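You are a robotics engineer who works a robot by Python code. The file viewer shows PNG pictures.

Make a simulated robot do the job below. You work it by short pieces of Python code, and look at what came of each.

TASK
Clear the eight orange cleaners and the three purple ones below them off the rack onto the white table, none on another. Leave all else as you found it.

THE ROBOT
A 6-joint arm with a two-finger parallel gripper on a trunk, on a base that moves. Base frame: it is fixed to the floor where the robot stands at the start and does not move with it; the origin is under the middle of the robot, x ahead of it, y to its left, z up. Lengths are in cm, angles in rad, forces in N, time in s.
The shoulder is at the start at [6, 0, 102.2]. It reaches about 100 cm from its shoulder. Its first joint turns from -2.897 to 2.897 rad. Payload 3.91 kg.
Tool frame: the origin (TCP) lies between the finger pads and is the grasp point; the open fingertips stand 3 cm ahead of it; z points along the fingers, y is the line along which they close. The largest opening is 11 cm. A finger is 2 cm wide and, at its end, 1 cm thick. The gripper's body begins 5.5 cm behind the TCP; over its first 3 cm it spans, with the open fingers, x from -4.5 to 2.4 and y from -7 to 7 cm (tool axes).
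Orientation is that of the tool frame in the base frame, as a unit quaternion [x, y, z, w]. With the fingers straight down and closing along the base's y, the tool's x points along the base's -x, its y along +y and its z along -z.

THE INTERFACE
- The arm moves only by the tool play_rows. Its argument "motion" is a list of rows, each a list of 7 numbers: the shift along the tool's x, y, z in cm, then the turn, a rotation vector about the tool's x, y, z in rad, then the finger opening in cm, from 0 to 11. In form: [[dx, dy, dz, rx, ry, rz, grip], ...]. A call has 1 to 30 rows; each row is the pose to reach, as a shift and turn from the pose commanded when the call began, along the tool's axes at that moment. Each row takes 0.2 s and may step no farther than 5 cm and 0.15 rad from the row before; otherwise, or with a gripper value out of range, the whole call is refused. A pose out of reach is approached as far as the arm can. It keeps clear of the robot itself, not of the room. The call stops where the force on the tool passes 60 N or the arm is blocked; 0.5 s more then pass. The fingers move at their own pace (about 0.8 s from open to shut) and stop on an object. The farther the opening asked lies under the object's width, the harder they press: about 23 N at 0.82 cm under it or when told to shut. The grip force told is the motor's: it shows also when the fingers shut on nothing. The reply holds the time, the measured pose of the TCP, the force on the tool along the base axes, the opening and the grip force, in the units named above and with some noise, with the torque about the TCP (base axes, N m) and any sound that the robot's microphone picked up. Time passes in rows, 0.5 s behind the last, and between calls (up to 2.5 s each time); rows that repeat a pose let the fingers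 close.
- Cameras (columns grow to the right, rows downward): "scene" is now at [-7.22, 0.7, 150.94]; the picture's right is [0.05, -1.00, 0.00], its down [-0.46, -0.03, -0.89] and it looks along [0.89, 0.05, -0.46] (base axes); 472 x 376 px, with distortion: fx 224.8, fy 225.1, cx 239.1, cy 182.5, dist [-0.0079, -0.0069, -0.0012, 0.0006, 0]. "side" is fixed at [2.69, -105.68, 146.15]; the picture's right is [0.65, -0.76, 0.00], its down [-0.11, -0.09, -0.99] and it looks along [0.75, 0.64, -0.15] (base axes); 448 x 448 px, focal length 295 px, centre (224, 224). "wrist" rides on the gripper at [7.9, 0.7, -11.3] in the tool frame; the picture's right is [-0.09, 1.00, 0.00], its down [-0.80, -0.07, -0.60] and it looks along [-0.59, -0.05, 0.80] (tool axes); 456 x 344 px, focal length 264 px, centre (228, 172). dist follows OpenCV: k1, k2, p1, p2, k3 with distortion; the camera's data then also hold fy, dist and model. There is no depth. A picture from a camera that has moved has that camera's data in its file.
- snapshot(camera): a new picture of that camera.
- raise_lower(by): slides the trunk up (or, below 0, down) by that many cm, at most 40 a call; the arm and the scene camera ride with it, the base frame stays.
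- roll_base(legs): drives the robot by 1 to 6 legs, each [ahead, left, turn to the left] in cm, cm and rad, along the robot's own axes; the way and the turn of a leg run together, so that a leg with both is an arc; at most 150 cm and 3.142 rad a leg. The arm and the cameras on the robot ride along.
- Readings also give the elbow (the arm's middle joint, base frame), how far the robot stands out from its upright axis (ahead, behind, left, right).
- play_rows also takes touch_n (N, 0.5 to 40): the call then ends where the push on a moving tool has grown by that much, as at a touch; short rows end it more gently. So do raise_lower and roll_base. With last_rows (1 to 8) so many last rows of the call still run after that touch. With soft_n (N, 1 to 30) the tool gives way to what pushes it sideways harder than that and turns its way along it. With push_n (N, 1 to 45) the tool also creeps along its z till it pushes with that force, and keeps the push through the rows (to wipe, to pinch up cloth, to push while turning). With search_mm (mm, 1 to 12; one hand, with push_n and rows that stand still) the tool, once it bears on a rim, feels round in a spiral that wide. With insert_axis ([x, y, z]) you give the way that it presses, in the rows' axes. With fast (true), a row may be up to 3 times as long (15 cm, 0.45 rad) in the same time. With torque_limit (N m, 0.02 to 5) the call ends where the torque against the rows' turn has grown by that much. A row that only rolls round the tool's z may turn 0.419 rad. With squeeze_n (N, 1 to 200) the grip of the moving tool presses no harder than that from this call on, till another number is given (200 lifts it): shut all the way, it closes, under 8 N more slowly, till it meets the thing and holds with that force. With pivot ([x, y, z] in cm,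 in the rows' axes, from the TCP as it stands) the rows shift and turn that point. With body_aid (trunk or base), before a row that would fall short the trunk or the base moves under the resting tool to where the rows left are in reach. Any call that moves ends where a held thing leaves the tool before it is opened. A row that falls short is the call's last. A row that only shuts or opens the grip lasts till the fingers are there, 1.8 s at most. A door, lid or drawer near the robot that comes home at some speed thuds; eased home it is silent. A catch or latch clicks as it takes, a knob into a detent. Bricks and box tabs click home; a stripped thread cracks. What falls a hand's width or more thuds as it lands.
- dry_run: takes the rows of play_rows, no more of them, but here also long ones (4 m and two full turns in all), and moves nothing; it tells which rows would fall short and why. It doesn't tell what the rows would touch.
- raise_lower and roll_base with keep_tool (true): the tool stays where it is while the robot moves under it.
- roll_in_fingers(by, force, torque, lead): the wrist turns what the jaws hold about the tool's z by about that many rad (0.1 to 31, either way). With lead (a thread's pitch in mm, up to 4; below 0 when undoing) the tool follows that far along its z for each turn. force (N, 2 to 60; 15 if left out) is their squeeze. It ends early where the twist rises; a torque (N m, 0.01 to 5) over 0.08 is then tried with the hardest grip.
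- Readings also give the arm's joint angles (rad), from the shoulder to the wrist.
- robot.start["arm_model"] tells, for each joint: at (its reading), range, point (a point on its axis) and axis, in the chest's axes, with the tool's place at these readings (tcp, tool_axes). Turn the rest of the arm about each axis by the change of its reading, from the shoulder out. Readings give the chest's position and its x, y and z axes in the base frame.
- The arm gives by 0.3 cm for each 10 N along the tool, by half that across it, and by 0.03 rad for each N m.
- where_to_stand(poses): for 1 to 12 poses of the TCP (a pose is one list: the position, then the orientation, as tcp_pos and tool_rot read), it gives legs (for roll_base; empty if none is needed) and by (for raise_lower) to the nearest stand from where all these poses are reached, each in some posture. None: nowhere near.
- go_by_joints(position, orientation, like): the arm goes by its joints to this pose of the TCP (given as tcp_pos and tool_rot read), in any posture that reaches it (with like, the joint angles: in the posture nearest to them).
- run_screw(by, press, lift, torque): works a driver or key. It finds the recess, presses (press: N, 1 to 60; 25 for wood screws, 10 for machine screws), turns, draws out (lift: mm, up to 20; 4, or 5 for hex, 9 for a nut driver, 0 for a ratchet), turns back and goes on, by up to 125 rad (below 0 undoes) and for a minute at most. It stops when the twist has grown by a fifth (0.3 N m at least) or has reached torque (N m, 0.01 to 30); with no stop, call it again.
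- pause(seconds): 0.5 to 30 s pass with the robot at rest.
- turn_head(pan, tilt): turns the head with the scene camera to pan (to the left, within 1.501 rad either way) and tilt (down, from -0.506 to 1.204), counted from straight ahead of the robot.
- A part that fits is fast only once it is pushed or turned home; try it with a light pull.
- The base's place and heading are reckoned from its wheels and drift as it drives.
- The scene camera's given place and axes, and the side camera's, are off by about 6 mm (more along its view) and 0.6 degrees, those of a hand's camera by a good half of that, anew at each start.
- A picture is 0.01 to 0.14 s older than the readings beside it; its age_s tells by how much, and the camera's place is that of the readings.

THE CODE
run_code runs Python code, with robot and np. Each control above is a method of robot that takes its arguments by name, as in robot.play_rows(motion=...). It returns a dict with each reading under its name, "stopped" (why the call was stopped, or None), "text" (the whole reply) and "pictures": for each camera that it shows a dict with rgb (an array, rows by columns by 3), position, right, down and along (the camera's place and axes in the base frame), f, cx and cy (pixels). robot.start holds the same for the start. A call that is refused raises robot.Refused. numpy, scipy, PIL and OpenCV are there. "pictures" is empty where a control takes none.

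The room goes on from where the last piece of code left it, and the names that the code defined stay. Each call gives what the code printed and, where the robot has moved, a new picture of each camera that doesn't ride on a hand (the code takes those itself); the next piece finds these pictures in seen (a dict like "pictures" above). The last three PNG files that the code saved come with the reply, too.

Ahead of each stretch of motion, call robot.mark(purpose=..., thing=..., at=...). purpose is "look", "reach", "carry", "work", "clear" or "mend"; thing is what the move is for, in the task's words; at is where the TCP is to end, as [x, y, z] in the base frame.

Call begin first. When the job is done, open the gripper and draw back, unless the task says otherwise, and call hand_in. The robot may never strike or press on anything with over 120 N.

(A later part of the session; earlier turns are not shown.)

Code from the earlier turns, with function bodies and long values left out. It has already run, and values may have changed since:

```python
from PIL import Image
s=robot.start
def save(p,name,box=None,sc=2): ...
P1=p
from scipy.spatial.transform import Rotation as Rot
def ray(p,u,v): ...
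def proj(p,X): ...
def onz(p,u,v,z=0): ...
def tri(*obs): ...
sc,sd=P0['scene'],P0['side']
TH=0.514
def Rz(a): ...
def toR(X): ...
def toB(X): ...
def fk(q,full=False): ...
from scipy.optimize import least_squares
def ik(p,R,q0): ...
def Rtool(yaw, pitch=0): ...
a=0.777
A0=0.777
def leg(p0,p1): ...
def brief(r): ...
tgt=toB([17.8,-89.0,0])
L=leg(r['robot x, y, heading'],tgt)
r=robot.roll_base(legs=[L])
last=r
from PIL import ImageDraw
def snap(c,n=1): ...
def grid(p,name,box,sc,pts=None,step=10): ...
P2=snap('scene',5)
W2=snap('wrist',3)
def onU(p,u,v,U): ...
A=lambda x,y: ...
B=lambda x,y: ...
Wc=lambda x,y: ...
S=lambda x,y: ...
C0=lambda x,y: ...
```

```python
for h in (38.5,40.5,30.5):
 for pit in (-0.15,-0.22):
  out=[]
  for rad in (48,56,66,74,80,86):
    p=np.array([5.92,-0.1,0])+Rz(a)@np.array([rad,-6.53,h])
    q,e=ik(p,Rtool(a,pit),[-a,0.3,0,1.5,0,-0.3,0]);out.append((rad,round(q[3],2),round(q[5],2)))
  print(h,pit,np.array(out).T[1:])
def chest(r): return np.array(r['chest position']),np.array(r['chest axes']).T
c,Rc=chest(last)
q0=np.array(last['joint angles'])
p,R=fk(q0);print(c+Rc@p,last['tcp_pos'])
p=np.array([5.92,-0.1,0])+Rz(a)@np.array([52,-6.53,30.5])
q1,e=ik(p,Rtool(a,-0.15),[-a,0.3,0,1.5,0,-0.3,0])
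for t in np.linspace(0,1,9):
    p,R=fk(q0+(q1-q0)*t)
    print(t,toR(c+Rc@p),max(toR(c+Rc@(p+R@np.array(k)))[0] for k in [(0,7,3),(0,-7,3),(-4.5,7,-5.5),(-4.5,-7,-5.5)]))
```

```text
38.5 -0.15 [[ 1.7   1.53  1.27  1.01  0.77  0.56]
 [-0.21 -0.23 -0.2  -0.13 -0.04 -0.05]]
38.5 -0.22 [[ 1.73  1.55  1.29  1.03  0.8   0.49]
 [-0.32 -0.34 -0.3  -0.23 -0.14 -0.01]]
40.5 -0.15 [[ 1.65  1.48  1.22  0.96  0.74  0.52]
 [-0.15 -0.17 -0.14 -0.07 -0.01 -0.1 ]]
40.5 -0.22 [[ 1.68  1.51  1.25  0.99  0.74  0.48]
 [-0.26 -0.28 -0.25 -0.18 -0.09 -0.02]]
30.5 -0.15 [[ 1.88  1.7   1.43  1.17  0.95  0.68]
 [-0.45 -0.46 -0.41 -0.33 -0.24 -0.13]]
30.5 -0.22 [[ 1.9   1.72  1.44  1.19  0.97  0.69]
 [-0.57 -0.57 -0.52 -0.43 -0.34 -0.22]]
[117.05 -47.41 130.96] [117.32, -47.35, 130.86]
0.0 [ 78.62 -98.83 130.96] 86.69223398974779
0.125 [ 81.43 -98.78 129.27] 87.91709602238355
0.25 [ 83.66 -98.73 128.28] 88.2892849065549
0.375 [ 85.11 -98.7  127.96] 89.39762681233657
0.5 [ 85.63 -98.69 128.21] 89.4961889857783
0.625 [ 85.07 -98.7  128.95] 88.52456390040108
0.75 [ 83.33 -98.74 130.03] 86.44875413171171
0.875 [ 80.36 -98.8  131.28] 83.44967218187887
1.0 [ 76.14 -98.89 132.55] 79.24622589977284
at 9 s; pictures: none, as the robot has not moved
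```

```python
OFF=6.53;PIT=-0.15
def shoulder(r):
    c,Rc=chest(r);return c+Rc@np.array([5.92,-0.1,0])
def planeyaw(T,r):
    d=(np.array(T)-shoulder(r))[:2];return np.arctan2(d[1],d[0])+np.arcsin(OFF/np.linalg.norm(d))
def hv(y): return np.array([np.cos(y),np.sin(y),0])
def ikB(p,R,r,q0=None):
    c,Rc=chest(r);return ik(Rc.T@(p-c),Rc.T@R,r['joint angles'] if q0 is None else q0)
T=toB([97.1,-99.7,140.8]);yaw=planeyaw(T,last)
pre=T-23*hv(yaw)
robot.mark(purpose="reach",thing="orange cleaner (front right)",at=T.tolist())
last=robot.raise_lower(by=8);brief(last)
q,e=ikB(pre,Rtool(yaw,PIT),last,[-a,0.1,0,1.8,0,-0.4,0]);print(q,e,yaw)
last=robot.go_by_joints(position=pre.tolist(),orientation=Rot.from_matrix(Rtool(yaw,PIT)).as_quat().tolist(),like=q.tolist());brief(last)
print(pre,last['tool_rot'],Rot.from_matrix(Rtool(yaw,PIT)).as_quat())
W=snap('wrist',3);H=snap('scene',3)
grid(W,'a.png',(0,0,456,344),2.5,proj(W,[T,toB([97.07,-84,140.8])]),20)
grid(H,'b.png',(140,40,380,260),4.5,proj(H,[T,toB([97.07,-84,140.8])]),20)
```

```text
{'stopped': None, 'time': 10.9, 'tcp_pos': [117.15, -47.49, 138.86], 'force': [0.6, 0.7, -0.9], 'moment': [0.02, -0.02, 0.0], 'finger_gap': 10.98, 'grip_force': 0.1, 'joint angles': [-0.777, 0.59, 0.0, 0.541, -0.002, 2.009, 0.777], 'robot x, y, heading': [60.99, -67.89, -0.242], 'chest position': [61.09, -68.19, 110.15]}
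[-0.76  0.05  0.    1.83  0.01 -0.45 -0.01] 2.4647067161970416e-13 0.5172678404423052
Traceback (most recent call last):
  File "code9", line 15, in <module>
    last=robot.go_by_joints(position=pre.tolist(),orientation=Rot.from_matrix(Rtool(yaw,PIT)).as_quat().tolist(),like=q.tolist());brief(last)
Refused: it found no way there; nothing moved
at 11 s; pictures: scene, side
```

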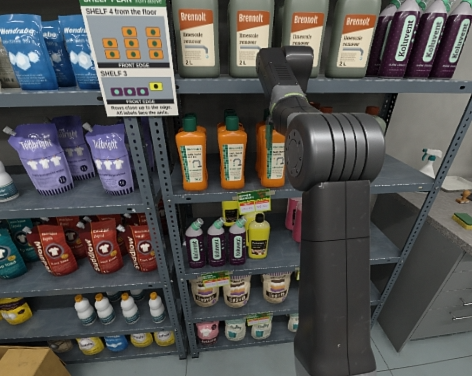

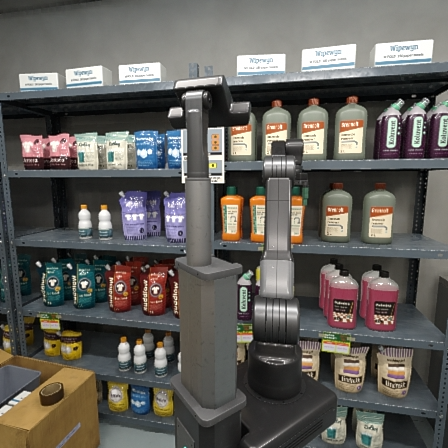

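```python
def pose(r): return np.array(r['tcp_pos']),Rot.from_quat(r['tool_rot']).as_matrix()
def mkrows(p0,R0,poses):
    return [[*map(float,R0.T@(p-p0)),*map(float,Rot.from_matrix(R0.T@R).as_rotvec()),float(g)] for p,R,g in poses]
p0,R0=pose(last);c,Rc=chest(last);q0=np.array(last['joint angles'])
for back in (23,18,14):
    pre=T-back*hv(yaw)
    q,e=ikB(pre,Rtool(yaw,PIT),last,[-a,0.1,0,1.8,0,-0.4,0])
    ps=[]
    for t in np.linspace(0,1,17)[1:]:
        p,R=fk(q0+(q-q0)*t);ps.append((c+Rc@p,Rc@R,11))
    d=robot.dry_run(motion=mkrows(p0,R0,ps));print(back,q,d['text'])
save(seen['side'],'a.png',(150,50,350,330),4)
```

```text
23 [-0.76  0.05  0.    1.83  0.01 -0.45 -0.01] every row is in reach
18 [-0.76  0.16  0.    1.71  0.01 -0.46 -0.01] every row is in reach
14 [-0.76  0.25  0.    1.61  0.01 -0.44 -0.01] every row is in reach
at 11 s; pictures: scene, side, a.png
```

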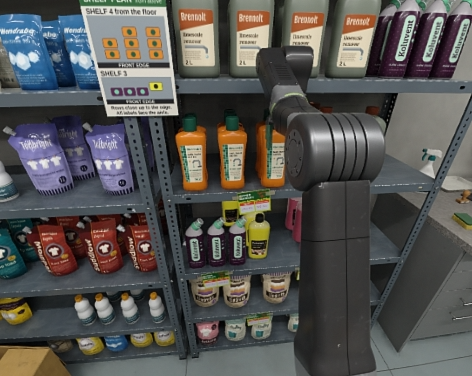

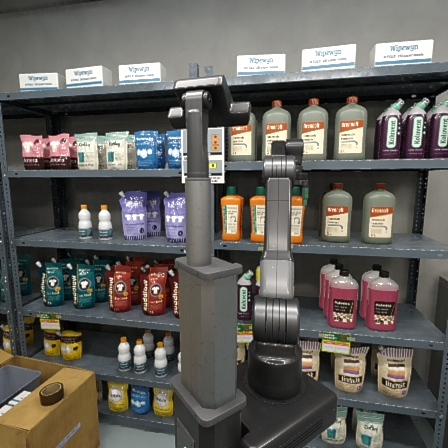

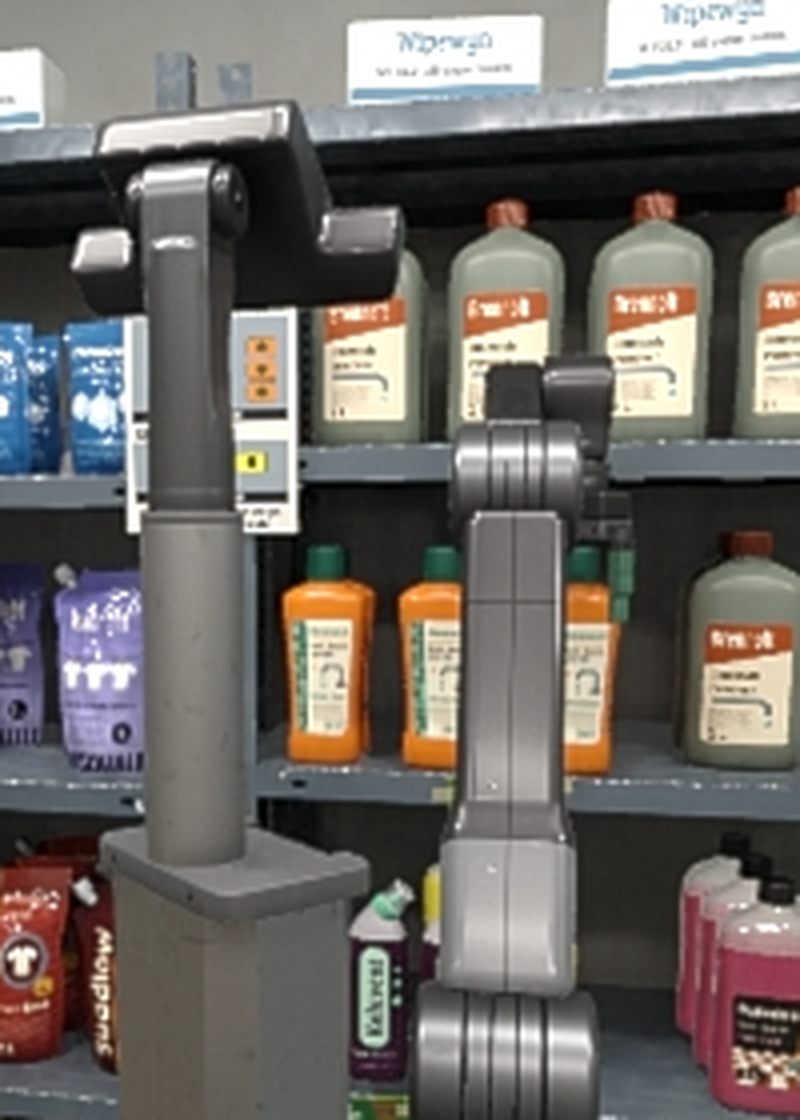

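```python
pre=T-21*hv(yaw)
p0,R0=pose(last)
yaw0=planeyaw(p0,last)
roll0=Rot.from_matrix(Rtool(yaw0,np.pi/2).T@R0).as_rotvec();print(roll0)
ps=[];N=16;qq=np.array(last['joint angles'])
for t in np.linspace(0,1,N+1)[1:]:
    k=min(1,t/0.7)
    R=Rtool(yaw0+(yaw-yaw0)*t,np.pi/2+(PIT-np.pi/2)*t)@Rot.from_rotvec(roll0*(1-k)).as_matrix()
    p=p0+(pre-p0)*t
    ps.append((p,R,11-3*k));qq,e=ikB(p,R,last,qq);print(qq,round(e,2))
rows=mkrows(p0,R0,ps)
d=robot.dry_run(motion=rows);print(d['text'])
if 'every row is in reach' in d['text']:
    last=robot.play_rows(motion=rows);brief(last);print(last['pictures'].keys())
    print(pre,last['tool_rot'],Rot.from_matrix(Rtool(yaw,PIT)).as_quat())
    W=snap('wrist',3);H=snap('scene',3)
    grid(W,'a.png',(0,0,456,344),2.5,proj(W,[T,toB([97.07,-84,140.8])]),20)
    grid(H,'b.png',(140,40,380,260),4.5,proj(H,[T,toB([97.07,-84,140.8])]),20)
```

```text
[0.   0.   0.78]
[-0.78  0.53  0.    0.64 -0.    1.87  0.71] 0.0
[-0.78  0.46  0.    0.75 -0.    1.72  0.64] 0.0
[-0.78  0.4   0.    0.84 -0.    1.58  0.57] 0.0
[-0.77  0.34  0.    0.94 -0.    1.43  0.5 ] 0.0
[-0.77  0.29  0.    1.03 -0.    1.29  0.43] 0.0
[-0.77  0.24  0.    1.12 -0.    1.14  0.36] 0.0
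[-0.77  0.19  0.    1.21 -0.    0.99  0.29] 0.0
[-0.77  0.15  0.    1.29 -0.    0.84  0.23] 0.0
[-0.77  0.12  0.    1.37 -0.    0.69  0.16] 0.0
[-0.77  0.09  0.    1.44 -0.01  0.53  0.09] 0.0
[-0.77  0.07  0.    1.51 -0.01  0.37  0.02] 0.0
[-0.77  0.06  0.    1.58 -0.02  0.21  0.02] 0.0
[-0.77  0.06  0.    1.65 -0.09  0.03  0.09] 0.0
[-0.77  0.06  0.    1.69  0.03 -0.11 -0.03] 0.0
[-0.77  0.07  0.    1.74  0.01 -0.29 -0.01] 0.0
[-0.76  0.1   0.    1.78  0.01 -0.46 -0.01] 0.0
every row is in reach
{'stopped': None, 'time': 14.7, 'tcp_pos': [115.16, -49.43, 140.94], 'force': [0.2, -0.3, 0.0], 'moment': [-0.02, 0.06, -0.04], 'finger_gap': 8.01, 'grip_force': 0.2, 'joint angles': [-0.763, 0.089, 0.0, 1.782, 0.003, -0.45, -0.003], 'robot x, y, heading': [60.99, -67.89, -0.242], 'chest position': [60.82, -68.19, 110.01]}
  >> joints allow a turn about the tool's z of: [2.967, -2.967]
dict_keys([])
[115.32 -49.46 140.8 ] [-0.167, 0.63, 0.194, 0.733] [-0.17  0.63  0.19  0.73]
at 15 s; pictures: scene, side, a.png, b.png
```

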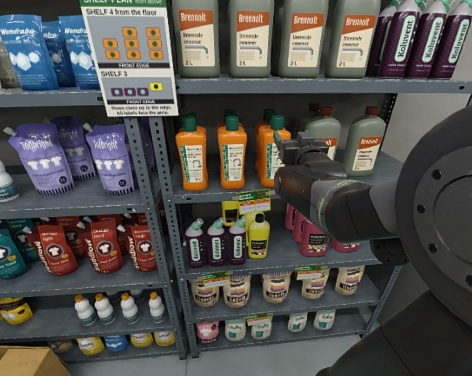

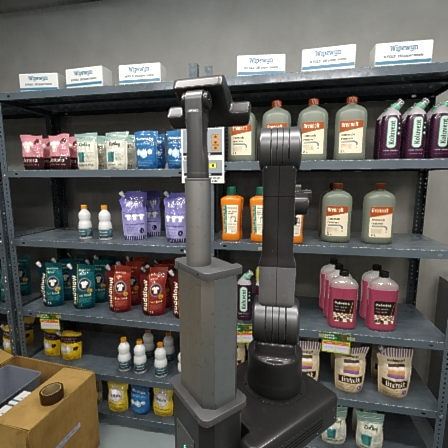

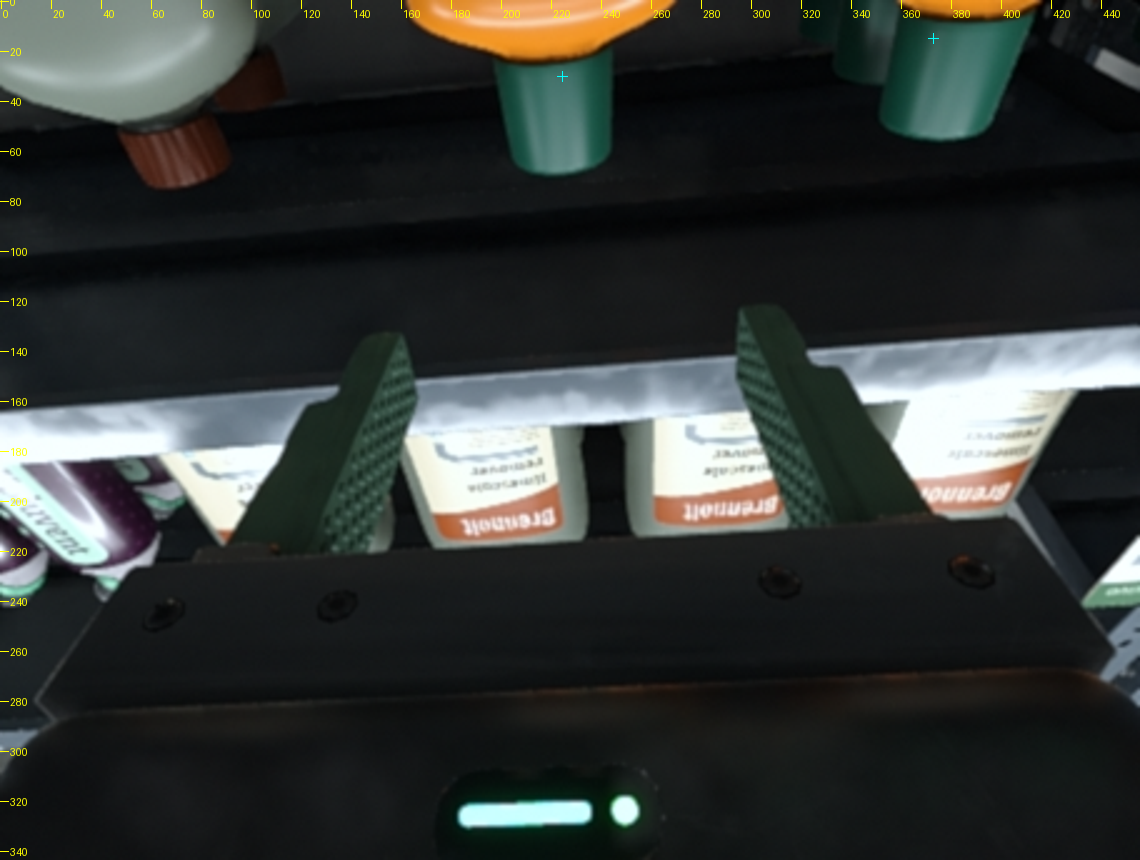

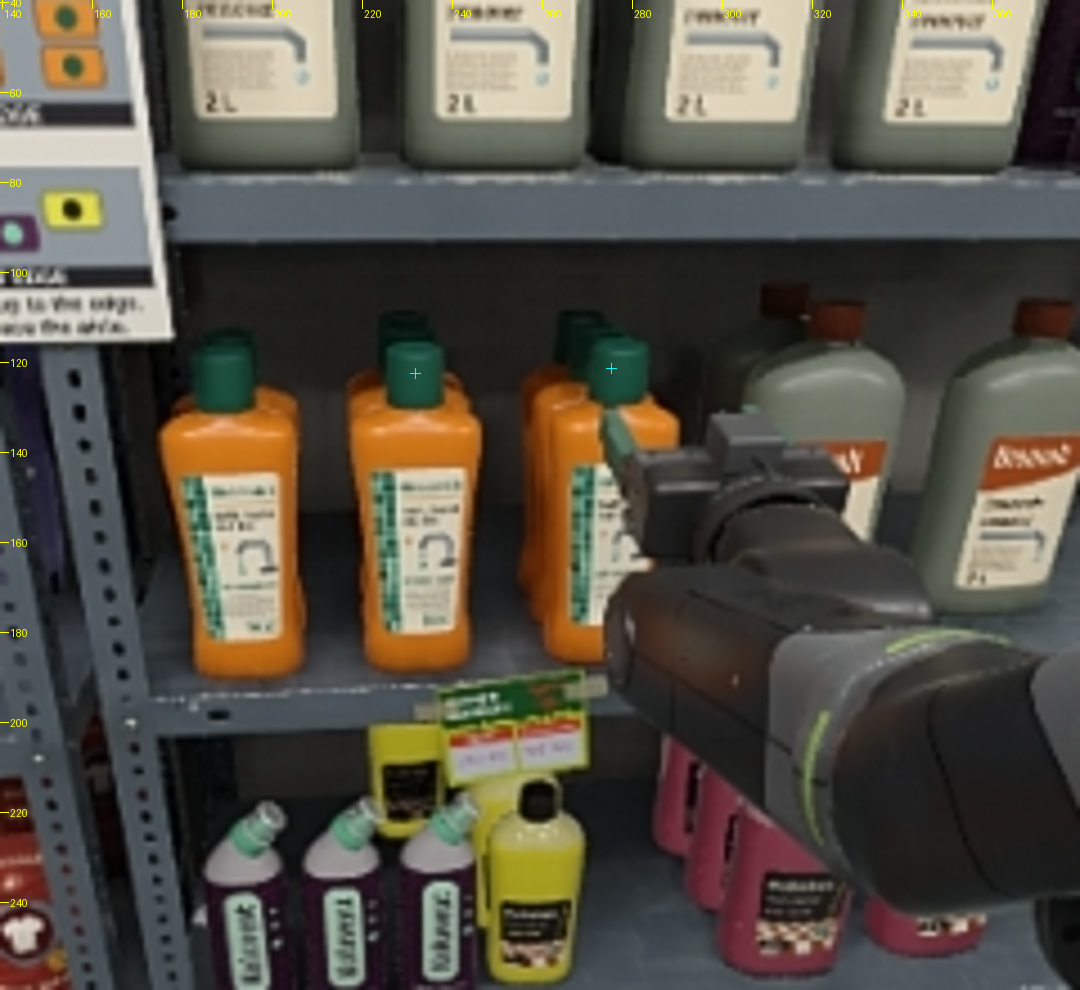

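```python
def capres(X,rad,p,L=None,Rr=None,front=None,topc=None):
    res=[]
    for e in (L,Rr):
        if e is None: continue
        o,d=ray(p,*e);h=d[:2]/np.linalg.norm(d[:2]);w=X[:2]-o[:2]
        res.append(abs(h[0]*w[1]-h[1]*w[0])-rad)
    if front is not None:
        o,d=ray(p,*front);D=np.linalg.norm(X[:2]-o[:2])-rad+0.2
        res.append(o[2]+d[2]/np.linalg.norm(d[:2])*D-X[2])
    if topc is not None:
        o,d=ray(p,*topc);D=np.linalg.norm(X[:2]-o[:2])
        res.append(o[2]+d[2]/np.linalg.norm(d[:2])*D-X[2])
    return np.array(res)
w_=lambda x,y:(x/2.5,y/2.5); h_=lambda x,y:(140+x/4.5,40+y/4.5)
def f(x):
    return np.r_[3*capres(x[:3],x[6],W,w_(501,100),w_(612,100),w_(557,175)),capres(x[:3],x[6],H,h_(590,370),h_(648,370),None,h_(620,342)),
     3*capres(x[3:6],x[6],W,w_(888,70),w_(1012,70),w_(940,140)),capres(x[3:6],x[6],H,h_(387,375),h_(445,375),None,h_(415,347))]
o=least_squares(f,np.r_[toB([97,-100,143]),toB([97,-84,143]),2.25])
print(toR(o.x[:3]),toR(o.x[3:6]),o.x[6],o.fun)
# wrist-camera check against the fingers
p0,R0=pose(last)
for n,q in [('L tip',(402,335)),('R tip',(739,308))]:
    oo,d=ray(W,*w_(*q));oo=R0.T@(oo-p0);d=R0.T@d;print(n,oo+d*(3-oo[2])/d[2],oo)
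for n,q in [('rail L',(130,568)),('rail R',(1015,517))]:
    oo,d=ray(W,*w_(*q));oo=R0.T@(oo-p0);d=R0.T@d;print(n,oo+d*(2.4-oo[0])/d[0])
for q in [(330,388),(1130,327),(5,408)]: print('lip',onU(W,*w_(*q),91),toR(onz(W,*w_(*q),151)))
for q in [(330,443),(1130,383)]: print('lip top',onU(W,*w_(*q),91),toR(onz(W,*w_(*q),155.5)))
print(onU(H,*h_(600,240),91),onU(H,*h_(600,178),91),onU(H,*h_(300,696),91))
grid(W,'a.png',(160,0,430,90),4,None,10)
grid(H,'b.png',(170,95,300,145),9,None,10)
```

```text
[ 94.66 -99.92 143.2 ] [ 94.76 -84.11 143.29] 2.2392669433039805 [ 0.07  0.03  0.    0.05 -0.08 -0.01 -0.03 -0.07  0.06  0.05 -0.09 -0.18]
L tip [ 0.58 -4.1   3.  ] [  7.88   0.65 -11.33]
R tip [0.57 4.03 3.  ] [  7.88   0.65 -11.33]
rail L [ 2.4  -5.08 -5.99]
rail R [ 2.4   5.05 -6.07]
lip [  91.   -112.48  152.21] [  89.54 -111.69  151.  ]
lip [ 91.   -73.86 152.38] [ 89.35 -75.52 151.  ]
lip [  91.   -129.23  151.83] [  89.98 -128.    151.  ]
lip top [  91.   -113.83  156.06] [  90.43 -113.49  155.5 ]
lip top [ 91.   -72.04 156.08] [ 90.41 -72.68 155.5 ]
[ 91.   -96.78 150.94] [ 91.   -96.49 154.89] [ 91.   -73.62 115.33]
at 15 s; pictures: a.png, b.png
```

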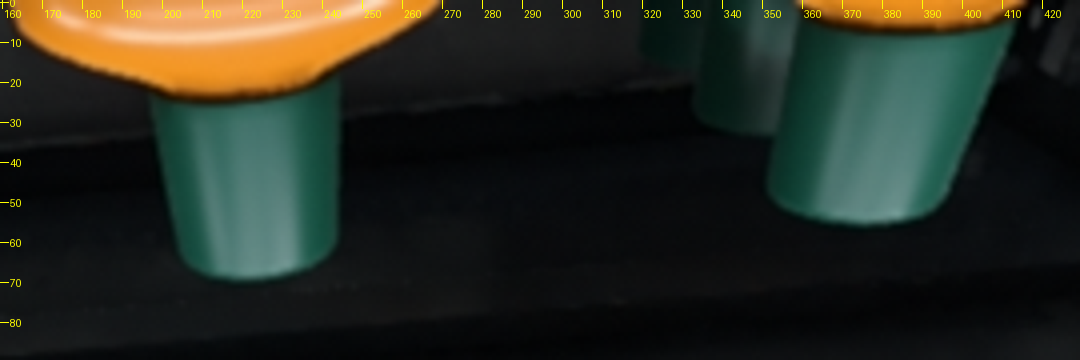

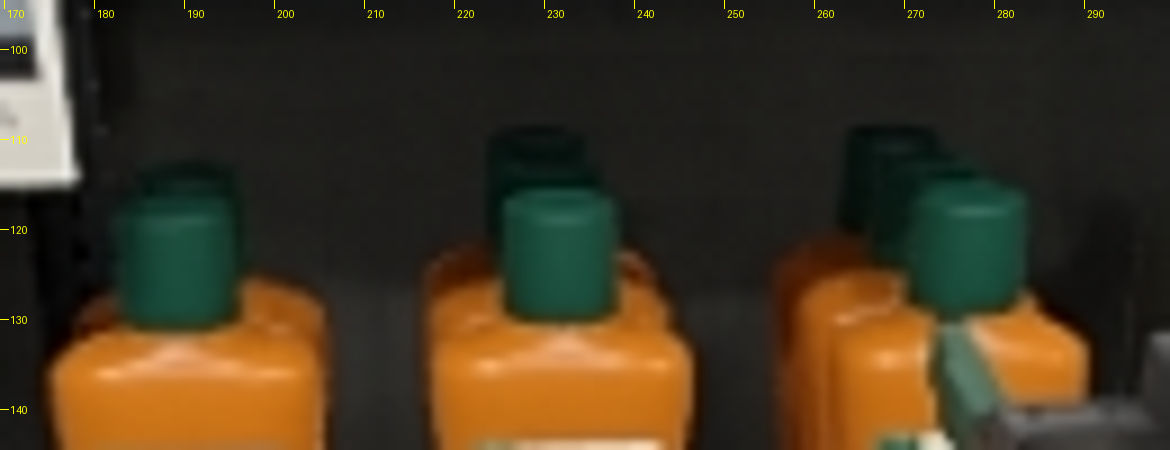

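```python
def ease(n):
    t=np.linspace(0,1,n+1)[1:];return 0.5*t+0.5*(3*t*t-2*t**3)
def slerp(Ra,Rb,t): return Ra@Rot.from_rotvec(t*Rot.from_matrix(Ra.T@Rb).as_rotvec()).as_matrix()
def seg(pa,Ra,pb,Rb,g,step=3.2,n=None):
    if n is None:
        n=max(1,int(np.ceil(max(np.linalg.norm(pb-pa)/step,Rot.from_matrix(Ra.T@Rb).magnitude()/0.1))))
    return [(pa+(pb-pa)*t,slerp(Ra,Rb,t),g) for t in ease(n)]
def play(ps,quiet=False,**kw):
    global last
    p0,R0=pose(last)
    last=robot.play_rows(motion=mkrows(p0,R0,ps),**kw)
    if not quiet or last['stopped']: brief(last)
    return last
T=toB([95.2,-99.9,141.0]);yaw=planeyaw(T,last);RT=Rtool(yaw,PIT)
robot.mark(purpose="reach",thing="orange cleaner (front right)",at=T.tolist())
p0,R0=pose(last)
play(seg(p0,R0,T,RT,8))
W3=W;H3=H
W=snap('wrist',3);H=snap('scene',3)
p0,R0=pose(last)
grid(W,'a.png',(0,0,456,344),2.5,proj(W,[p0]),20)
grid(H,'b.png',(140,40,380,260),4.5,proj(H,[p0]),20)
```

```text
{'stopped': None, 'time': 16.6, 'tcp_pos': [132.36, -40.18, 141.01], 'force': [0.1, 0.5, -0.2], 'moment': [-0.01, 0.03, -0.02], 'finger_gap': 8.01, 'grip_force': 0.0, 'joint angles': [-0.754, 0.517, 0.0, 1.258, -0.023, -0.361, 0.021], 'robot x, y, heading': [60.99, -67.89, -0.242], 'chest position': [61.07, -68.07, 110.16]}
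  >> joints allow a turn about the tool's z of: [2.967, -2.967]
at 17 s; pictures: scene, side, a.png, b.png
```

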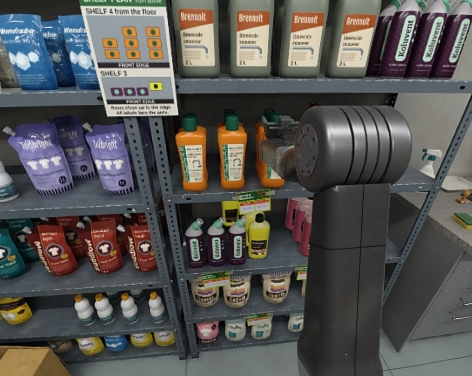

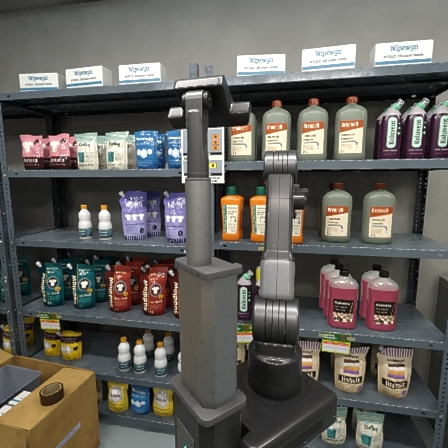

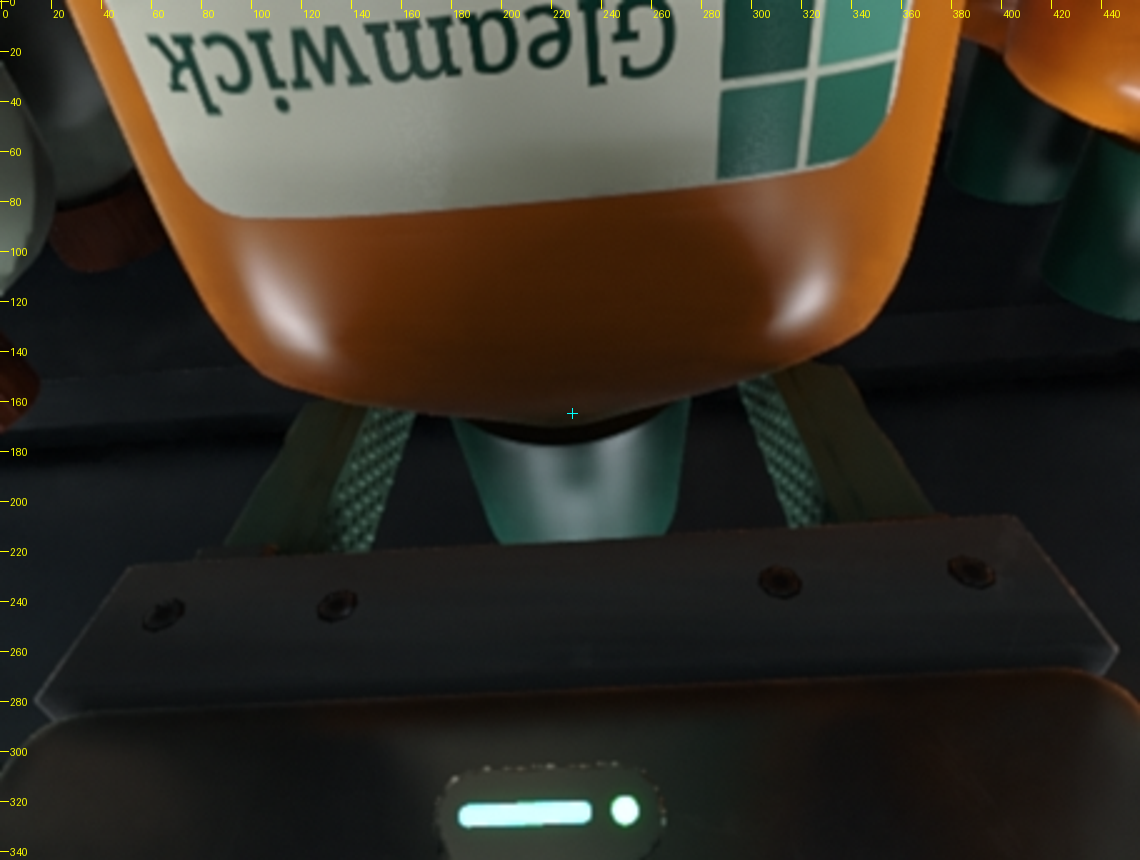

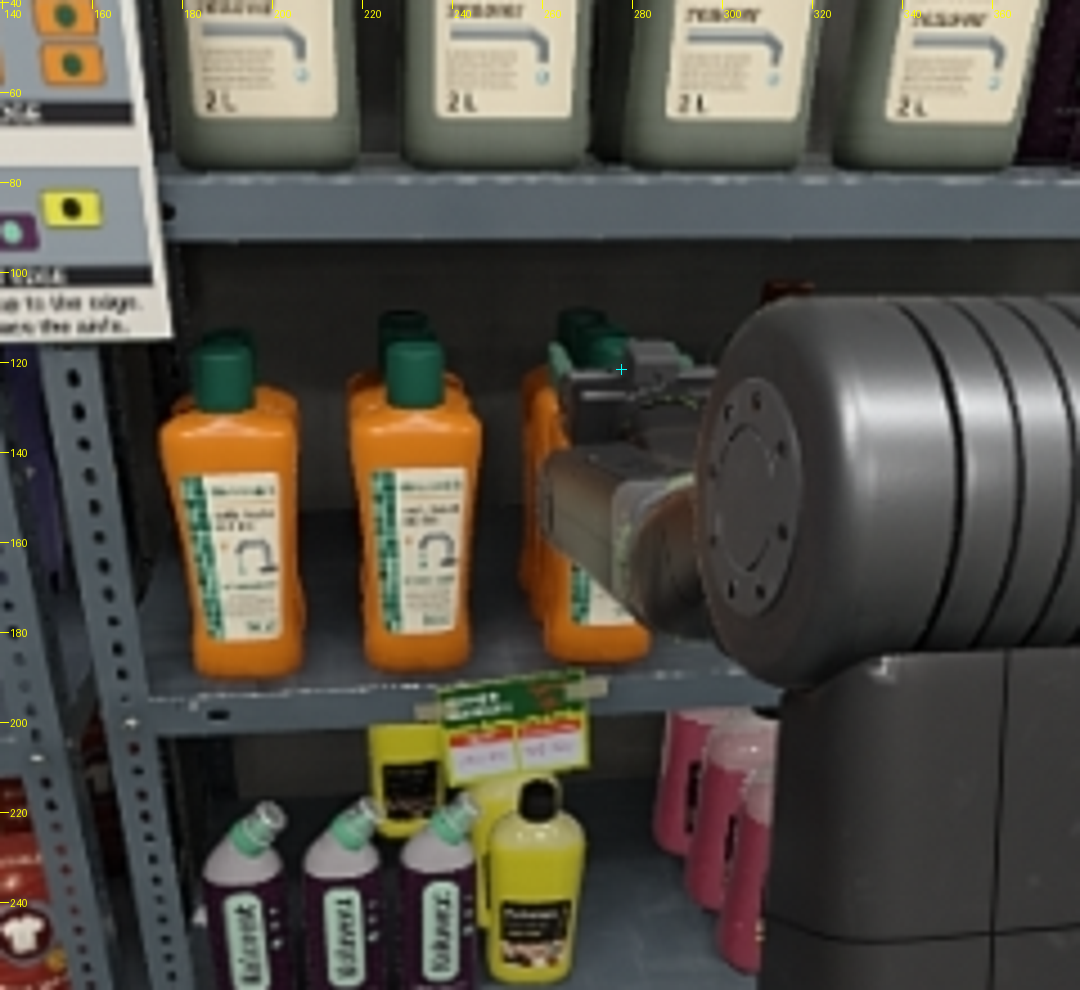

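```python
def f(x):
    return np.r_[capres(x[:3],x[3],W3,w_(501,100),w_(612,100),w_(557,175)),2*capres(x[:3],x[3],W,w_(472,475),w_(682,460))]
o=least_squares(f,np.r_[toB([95,-100,143]),2.25]);print(toR(o.x[:3]),o.x[3],o.fun,toR(p0))
```

```text
[  95.24 -100.03  143.44] 2.284268393014924 [-0.07  0.11  0.    0.04 -0.05] [  95.5  -100.06  141.01]
at 17 s; pictures: none, as the robot has not moved
```

```python
p0,R0=pose(last)
last=robot.play_rows(motion=[[0,0,0,0,0,0,0]]);brief(last)
robot.mark(purpose="carry",thing="orange cleaner (front right)",at=toB([-118,-240,106]).tolist())
up=np.array([0,0,1.])
p0,R0=pose(last)
play(seg(p0,R0,p0+2.6*up-0.4*hv(yaw),R0,0,n=3))
print(last['tool_rot'],Rot.from_matrix(R0.T@pose(last)[1]).as_rotvec())
W=snap('wrist',3);H=snap('scene',3)
p0,R0=pose(last)
grid(W,'a.png',(0,0,456,344),2,proj(W,[p0]),20)
grid(H,'b.png',(140,40,380,260),4.5,proj(H,[p0]),20)
```

```text
{'stopped': None, 'time': 18.5, 'tcp_pos': [132.3, -40.35, 140.84], 'force': [1.1, 1.4, -4.3], 'moment': [0.09, -0.15, 0.01], 'finger_gap': 4.59, 'grip_force': 22.6, 'joint angles': [-0.754, 0.513, 0.0, 1.262, -0.017, -0.361, 0.019], 'robot x, y, heading': [60.99, -67.89, -0.242], 'chest position': [61.12, -68.04, 110.15]}
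  >> mean force: [0.49, -0.34, -0.33]
  >> joints allow a turn about the tool's z of: [2.967, -2.967]
{'stopped': None, 'time': 19.4, 'tcp_pos': [131.74, -40.26, 143.81], 'force': [0.5, 0.5, -9.0], 'moment': [0.0, -0.03, -0.04], 'finger_gap': 4.59, 'grip_force': 23.0, 'joint angles': [-0.757, 0.482, 0.0, 1.225, -0.014, -0.29, 0.016], 'robot x, y, heading': [60.99, -67.89, -0.242], 'chest position': [61.05, -68.11, 110.06]}
  >> joints allow a turn about the tool's z of: [2.967, -2.967]
[-0.166, 0.63, 0.194, 0.733] [ 0. -0. -0.]
at 19 s; pictures: scene, side, a.png, b.png
```

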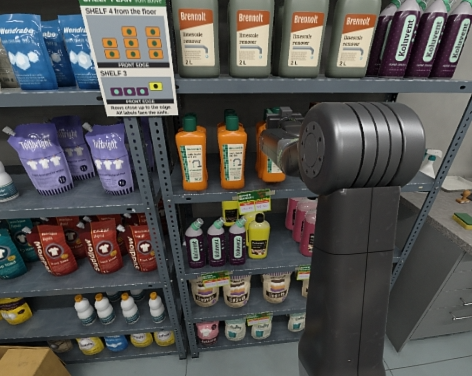

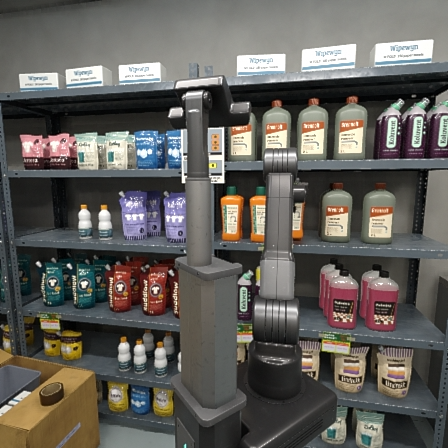

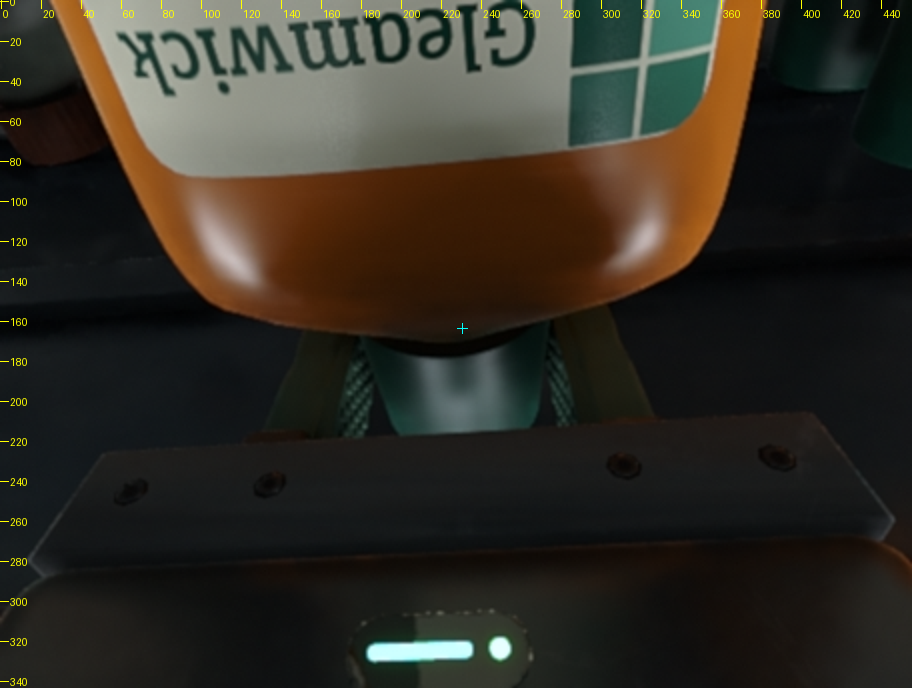

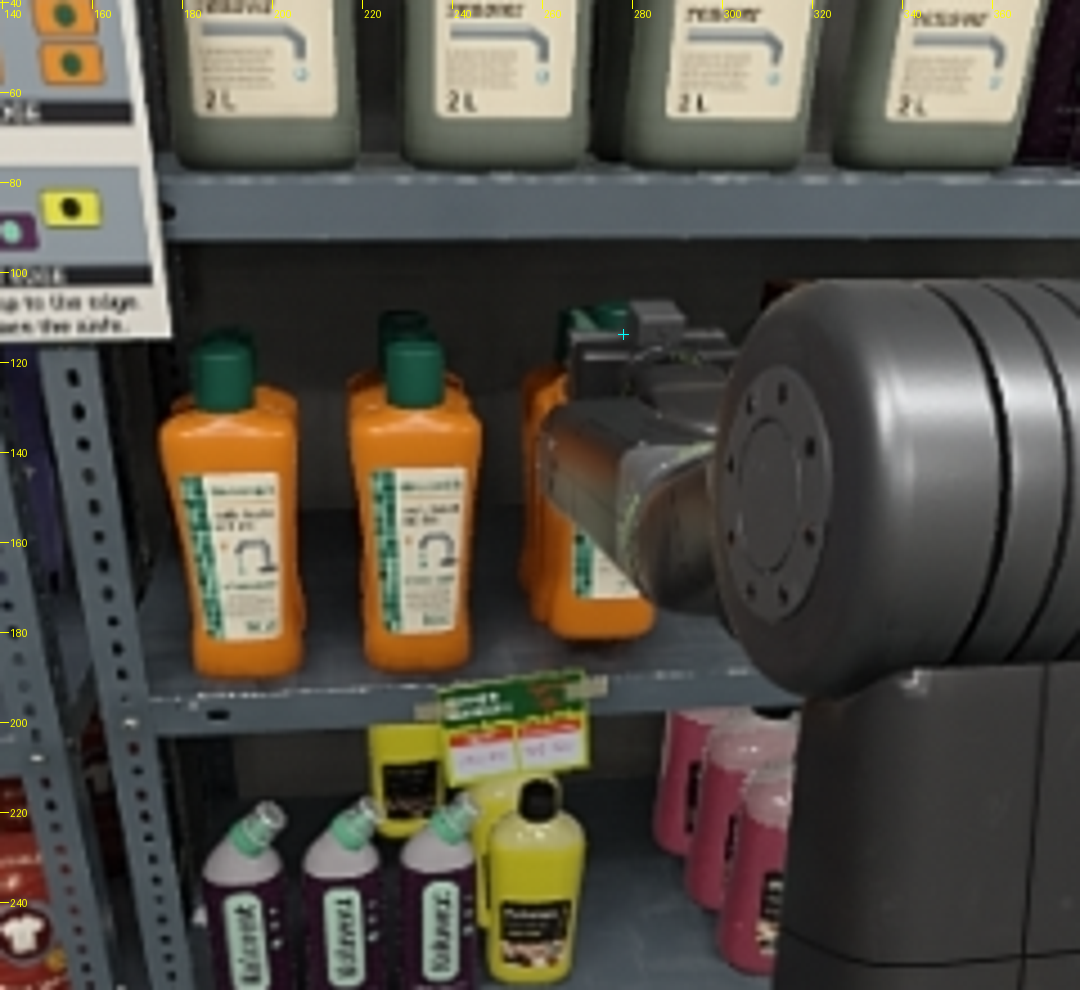

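```python
def basepose(r=None):
    x,y,h=(r or last)['robot x, y, heading'];return np.array([x,y,h])
def stand(sh,yaw_):
    # base pose (base frame) for a shoulder place and an arm-plane yaw
    h=yaw_-A0;return np.r_[np.array(sh)[:2]-5.92*hv(h)[:2],h]
def drive(tg,sign):
    global last
    b=basepose();tg=np.array(tg,float)
    dh=(tg[2]-b[2])%(2*np.pi)
    if sign<0: dh-=2*np.pi
    tg[2]=b[2]+dh;m=(b+tg)/2
    t0=last['time']
    last=robot.roll_base(legs=[leg(b,m),leg(m,tg)]);brief(last);print('aim',tg,'took',last['time']-t0)
p0,R0=pose(last)
play(seg(p0,R0,p0-20*hv(yaw),R0,0))
drive(stand(toB([-40,-198,0]),TH+np.pi),-1)
W=snap('wrist',1);H=snap('scene',3);HT1=H
grid(W,'a.png',(0,0,456,344),2,None,20)
grid(H,'b.png',(0,0,472,376),2.5,None,20)
```

```text
{'stopped': None, 'time': 21.4, 'tcp_pos': [114.1, -50.42, 143.51], 'force': [0.3, 0.1, -9.4], 'moment': [-0.01, 0.01, 0.06], 'finger_gap': 4.59, 'grip_force': 22.7, 'joint angles': [-0.757, 0.031, 0.0, 1.761, -0.009, -0.377, 0.009], 'robot x, y, heading': [60.99, -67.89, -0.242], 'chest position': [61.09, -68.21, 110.13]}
  >> joints allow a turn about the tool's z of: [2.967, -2.967]
{'stopped': None, 'time': 80.3, 'tcp_pos': [19.58, -216.08, 143.35], 'force': [0.3, 0.0, -9.9], 'moment': [0.0, 0.02, 0.0], 'finger_gap': 4.59, 'grip_force': 23.1, 'joint angles': [-0.757, 0.031, 0.0, 1.763, -0.01, -0.377, 0.01], 'robot x, y, heading': [72.07, -195.63, 2.955], 'chest position': [71.76, -195.47, 110.14]}
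  >> cut short: leg 1, 2
aim [  68.23 -193.62   -3.4 ] took 58.9
at 80 s; pictures: scene, side, a.png, b.png
```

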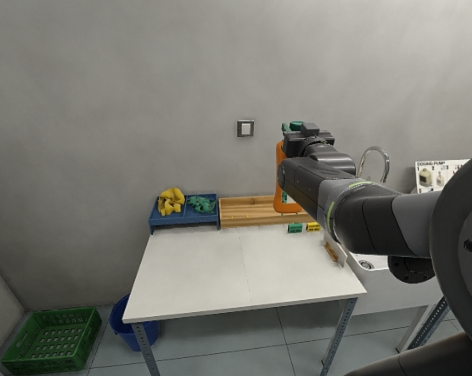

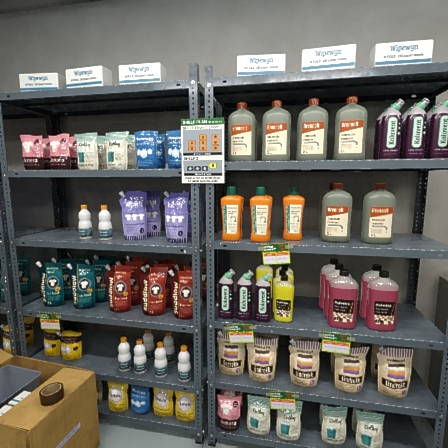

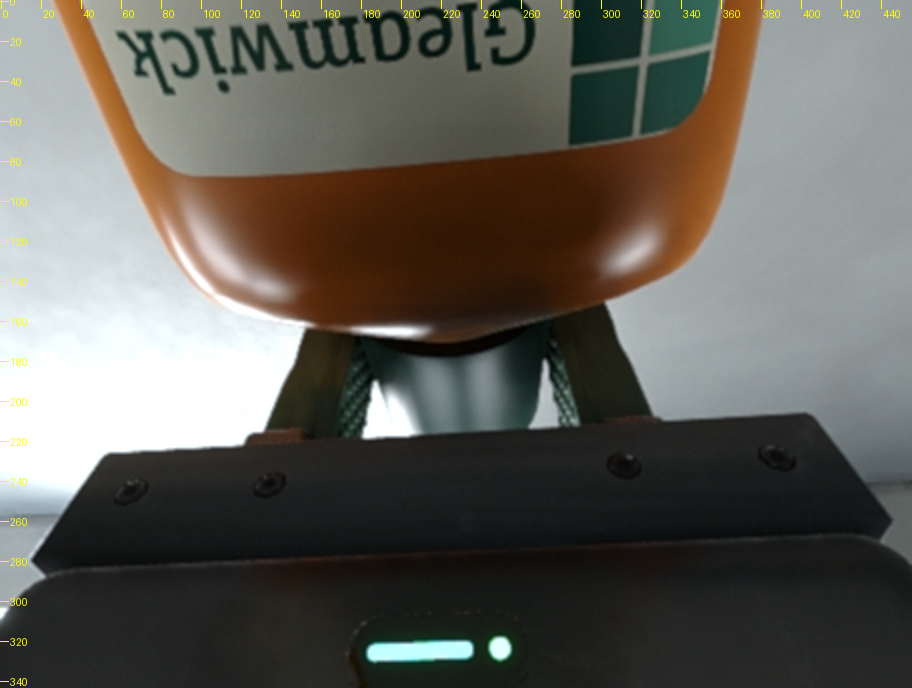

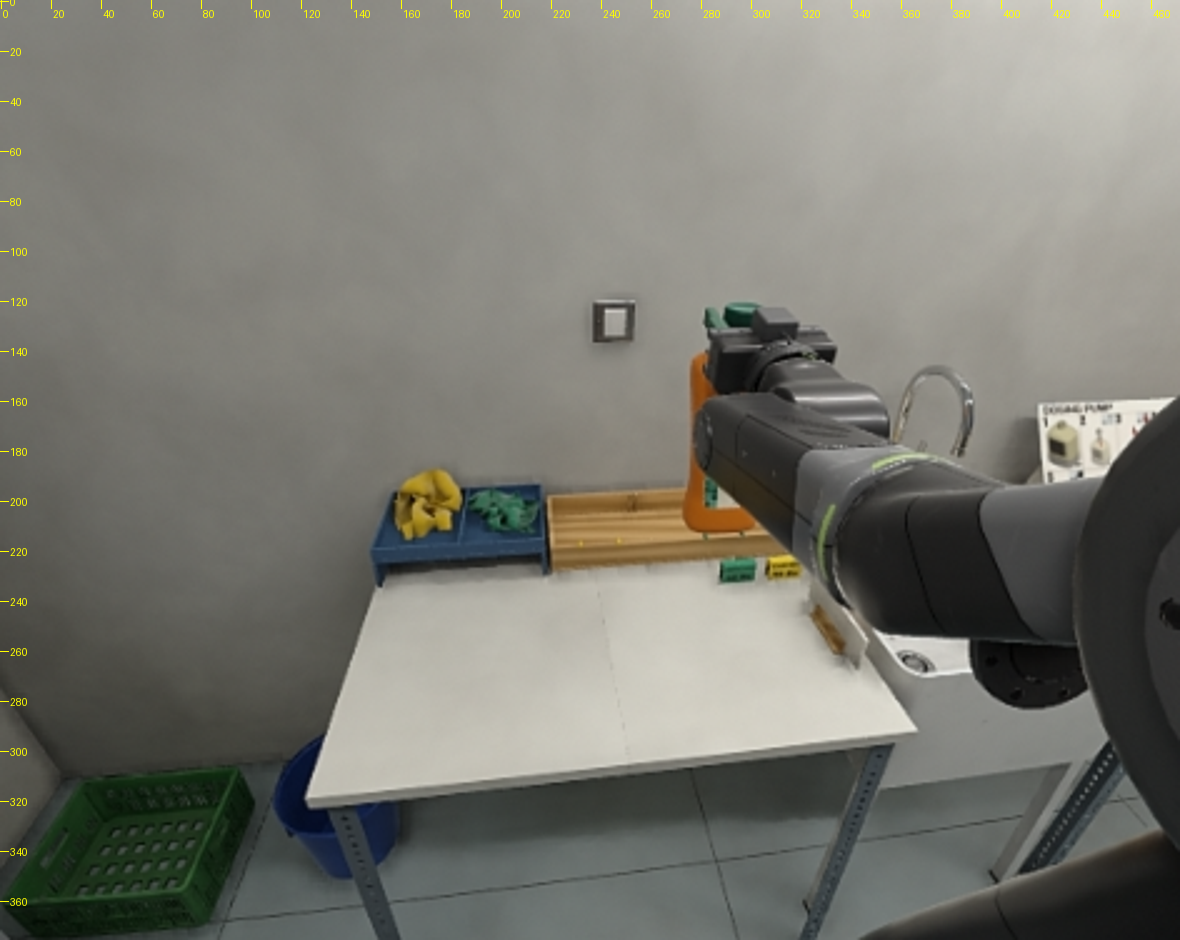

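```python
print(last['text'])
g_=lambda x,y:(H,x/2.5,y/2.5); p1_=lambda x,y:(P1,190+x/7,95+y/7)
for n,a_,b_ in [('FL',(306,799),(127,235)),('FR',(917,730),(333,435)),('blue',(547,574),(467,265))]:
    X,e=tri(g_(*a_),p1_(*b_));print(n,toR(X),e)
for z in (78,81):
    print(z,[toR(onz(*g_(*q),z)) for q in [(306,799),(917,730),(378,586),(547,574),(722,582),(770,579),(812,622),(858,668)]])
print('tile',toR(onz(*g_(717,860))),toR(onz(*g_(226,920))),'sink leg',toR(onz(*g_(806,910))),toR(onz(*g_(995,880))))
print('P1 sink legs',toR([-6.06,-178.07,0]),toR([-30.37,-135.03,0]))
print(toR(shoulder(last)),toR(last['tcp_pos']))
grid(H,'a.png',(110,175,380,376),4,None,20)
```

```text
time: 80.3
tcp_pos: [19.58, -216.08, 143.35]
tool_rot: [-0.625, -0.184, 0.728, -0.214]
force: [0.3, 0.0, -9.9]
moment: [0.0, 0.02, 0.0]
finger_gap: 4.59
grip_force: 23.1
joint angles: [-0.757, 0.031, 0.0, 1.763, -0.01, -0.377, 0.01]
elbow: [69.19, -192.35, 153.31]
trunk travel left (down, up): [-51.6, 2.4]
robot x, y, heading: [72.07, -195.63, 2.955]
stands out: [51.9, 28.0, 34.8, 28.0]
chest position: [71.76, -195.47, 110.14]
chest axes: [[-0.9819, 0.1894, -0.0007], [-0.1894, -0.9819, -0.0009], [-0.0009, -0.0008, 1.0]]
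head pan, tilt: [0.658, 0.482]
cut short: leg 1, 2
FL [ -83.07 -255.85   78.72] [2.74 2.74]
FR [ -85.35 -163.15   79.47] [0.64 0.64]
blue [-131.64 -222.74   77.53] [1.34 1.34]
78 [array([ -80.32, -255.79,   78.  ]), array([ -87.16, -161.87,   78.  ]), array([-126.55, -259.02,   78.  ]), array([-128.96, -222.72,   78.  ]), array([-124.51, -184.61,   78.  ]), array([-124.99, -173.86,   78.  ]), array([-111.74, -169.63,   78.  ]), array([-100.02, -165.7 ,   78.  ])]
81 [array([ -78.46, -254.32,   81.  ]), array([ -85.06, -163.88,   81.  ]), array([-122.98, -257.43,   81.  ]), array([-125.31, -222.47,   81.  ]), array([-121.02, -185.77,   81.  ]), array([-121.48, -175.42,   81.  ]), array([-108.73, -171.35,   81.  ]), array([ -97.43, -167.57,   81.  ])]
tile [-107.88 -181.68    0.  ] [ -99.25 -301.65    0.  ] sink leg [ -95.71 -162.81    0.  ] [ -99.13 -112.85    0.  ]
P1 sink legs [ -92.83 -152.08    0.  ] [ -92.84 -102.65    0.  ]
[ -38.06 -201.58  110.14] [ -89.19 -197.79  143.35]
at 80 s; pictures: a.png
```

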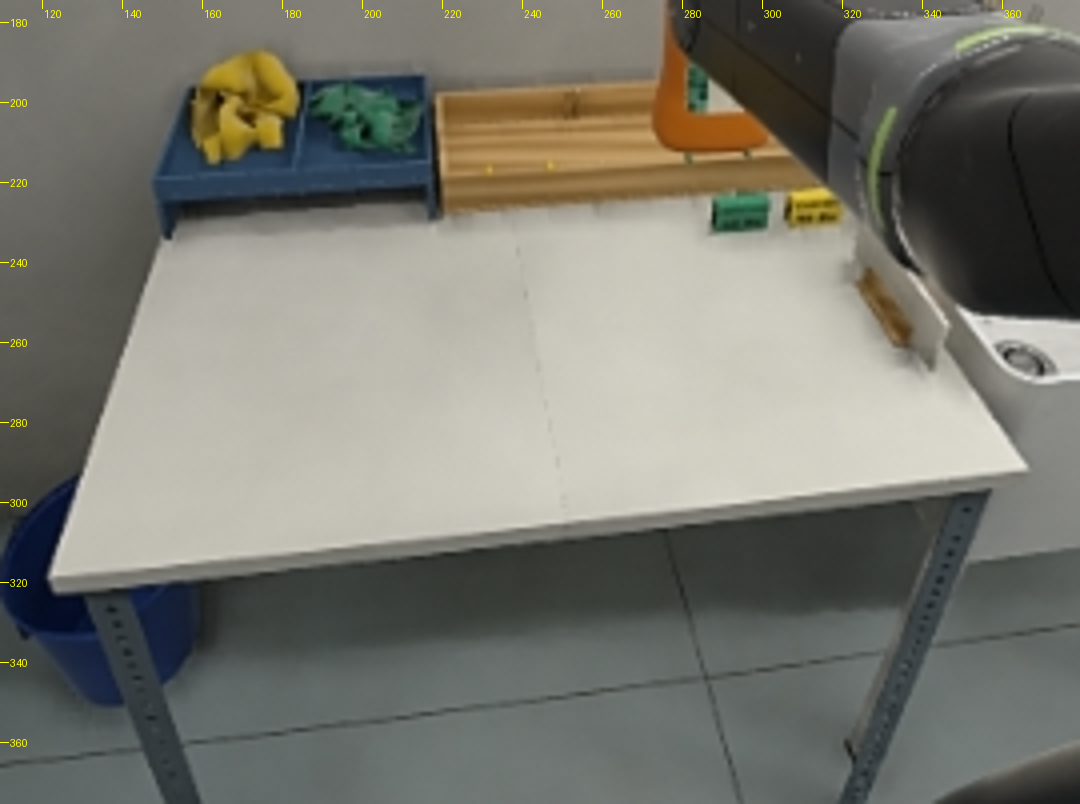

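```python
ZT=81.0
def tframe(FL,FR):
    e1=(FR-FL);e1[2]=0;e1/=np.linalg.norm(e1);e2=np.cross(up,e1);return FL,e1,e2
TF=tframe(onz(*g_(306,799),ZT),onz(*g_(917,730),ZT))
def slot(s_,d_,z): 
    X=TF[0]+s_*TF[1]+d_*TF[2];X[2]=z;return X
def curve(P,Ra,Rb,g,step=3.4,g1=None):
    # Bezier through control points, sampled by arc length with soft ends
    P=np.array(P,float);from math import comb
    n=len(P)-1;t=np.linspace(0,1,400)
    C=sum(comb(n,i)*((1-t)**(n-i)*t**i)[:,None]*P[i] for i in range(n+1))
    L=np.r_[0,np.cumsum(np.linalg.norm(np.diff(C,axis=0),axis=1))]
    N=max(2,int(np.ceil(L[-1]/step)),int(np.ceil(Rot.from_matrix(Ra.T@Rb).magnitude()/0.1)))
    return [(np.array([np.interp(e*L[-1],L,C[:,k]) for k in range(3)]),slerp(Ra,Rb,e),g if g1 is None else g+(g1-g)*e) for e in ease(N)]
ty=np.arctan2(TF[2][1],TF[2][0]);RP=Rtool(ty,PIT)
G=slot(63,34,84.5+25.3)
robot.mark(purpose="carry",thing="orange cleaner (front right)",at=slot(63,34,106.3).tolist())
p0,R0=pose(last)
ps=curve([p0,np.r_[G[:2],p0[2]-12],G],R0,RP,0)
print(len(ps),robot.dry_run(motion=mkrows(p0,R0,ps))['text'])
play(ps)
if not last['stopped'] and last['force'][2]<-7:
    p0,R0=pose(last)
    play([(p0-up*0.25*i,R0,0) for i in range(1,29)],touch_n=4)
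W=snap('wrist',1);H=snap('scene',3)
grid(W,'a.png',(0,0,456,344),2,None,20)
grid(H,'b.png',(110,130,380,376),4,None,20)
```

```text
14 every row is in reach
{'stopped': None, 'time': 84.1, 'tcp_pos': [-6.51, -226.34, 109.87], 'force': [-0.5, 0.4, -9.5], 'moment': [-0.02, 0.05, 0.0], 'finger_gap': 4.59, 'grip_force': 22.9, 'joint angles': [-0.66, 1.08, 0.0, 1.255, -0.136, -0.923, 0.099], 'robot x, y, heading': [72.08, -195.62, 2.955], 'chest position': [71.58, -195.56, 109.98]}
  >> joints allow a turn about the tool's z of: [2.793, -2.967]
{'stopped': "stopped in row 15: the force on the tool changed by as much as was asked; the commanded pose now lies on the row's line, as far along as the tool got", 'time': 87.6, 'tcp_pos': [-6.59, -226.4, 106.94], 'force': [0.1, 0.2, -6.5], 'moment': [0.0, 0.02, 0.01], 'finger_gap': 4.59, 'grip_force': 22.6, 'joint angles': [-0.661, 1.134, 0.0, 1.244, -0.131, -0.967, 0.091], 'robot x, y, heading': [72.08, -195.61, 2.955], 'chest position': [71.6, -195.55, 109.97]}
  >> joints allow a turn about the tool's z of: [2.793, -2.967]
  >> stopped in row 15: the force on the tool changed by as much as was asked; the commanded pose now lies on the row's line, as far along as the tool got
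at 88 s; pictures: scene, side, a.png, b.png
```

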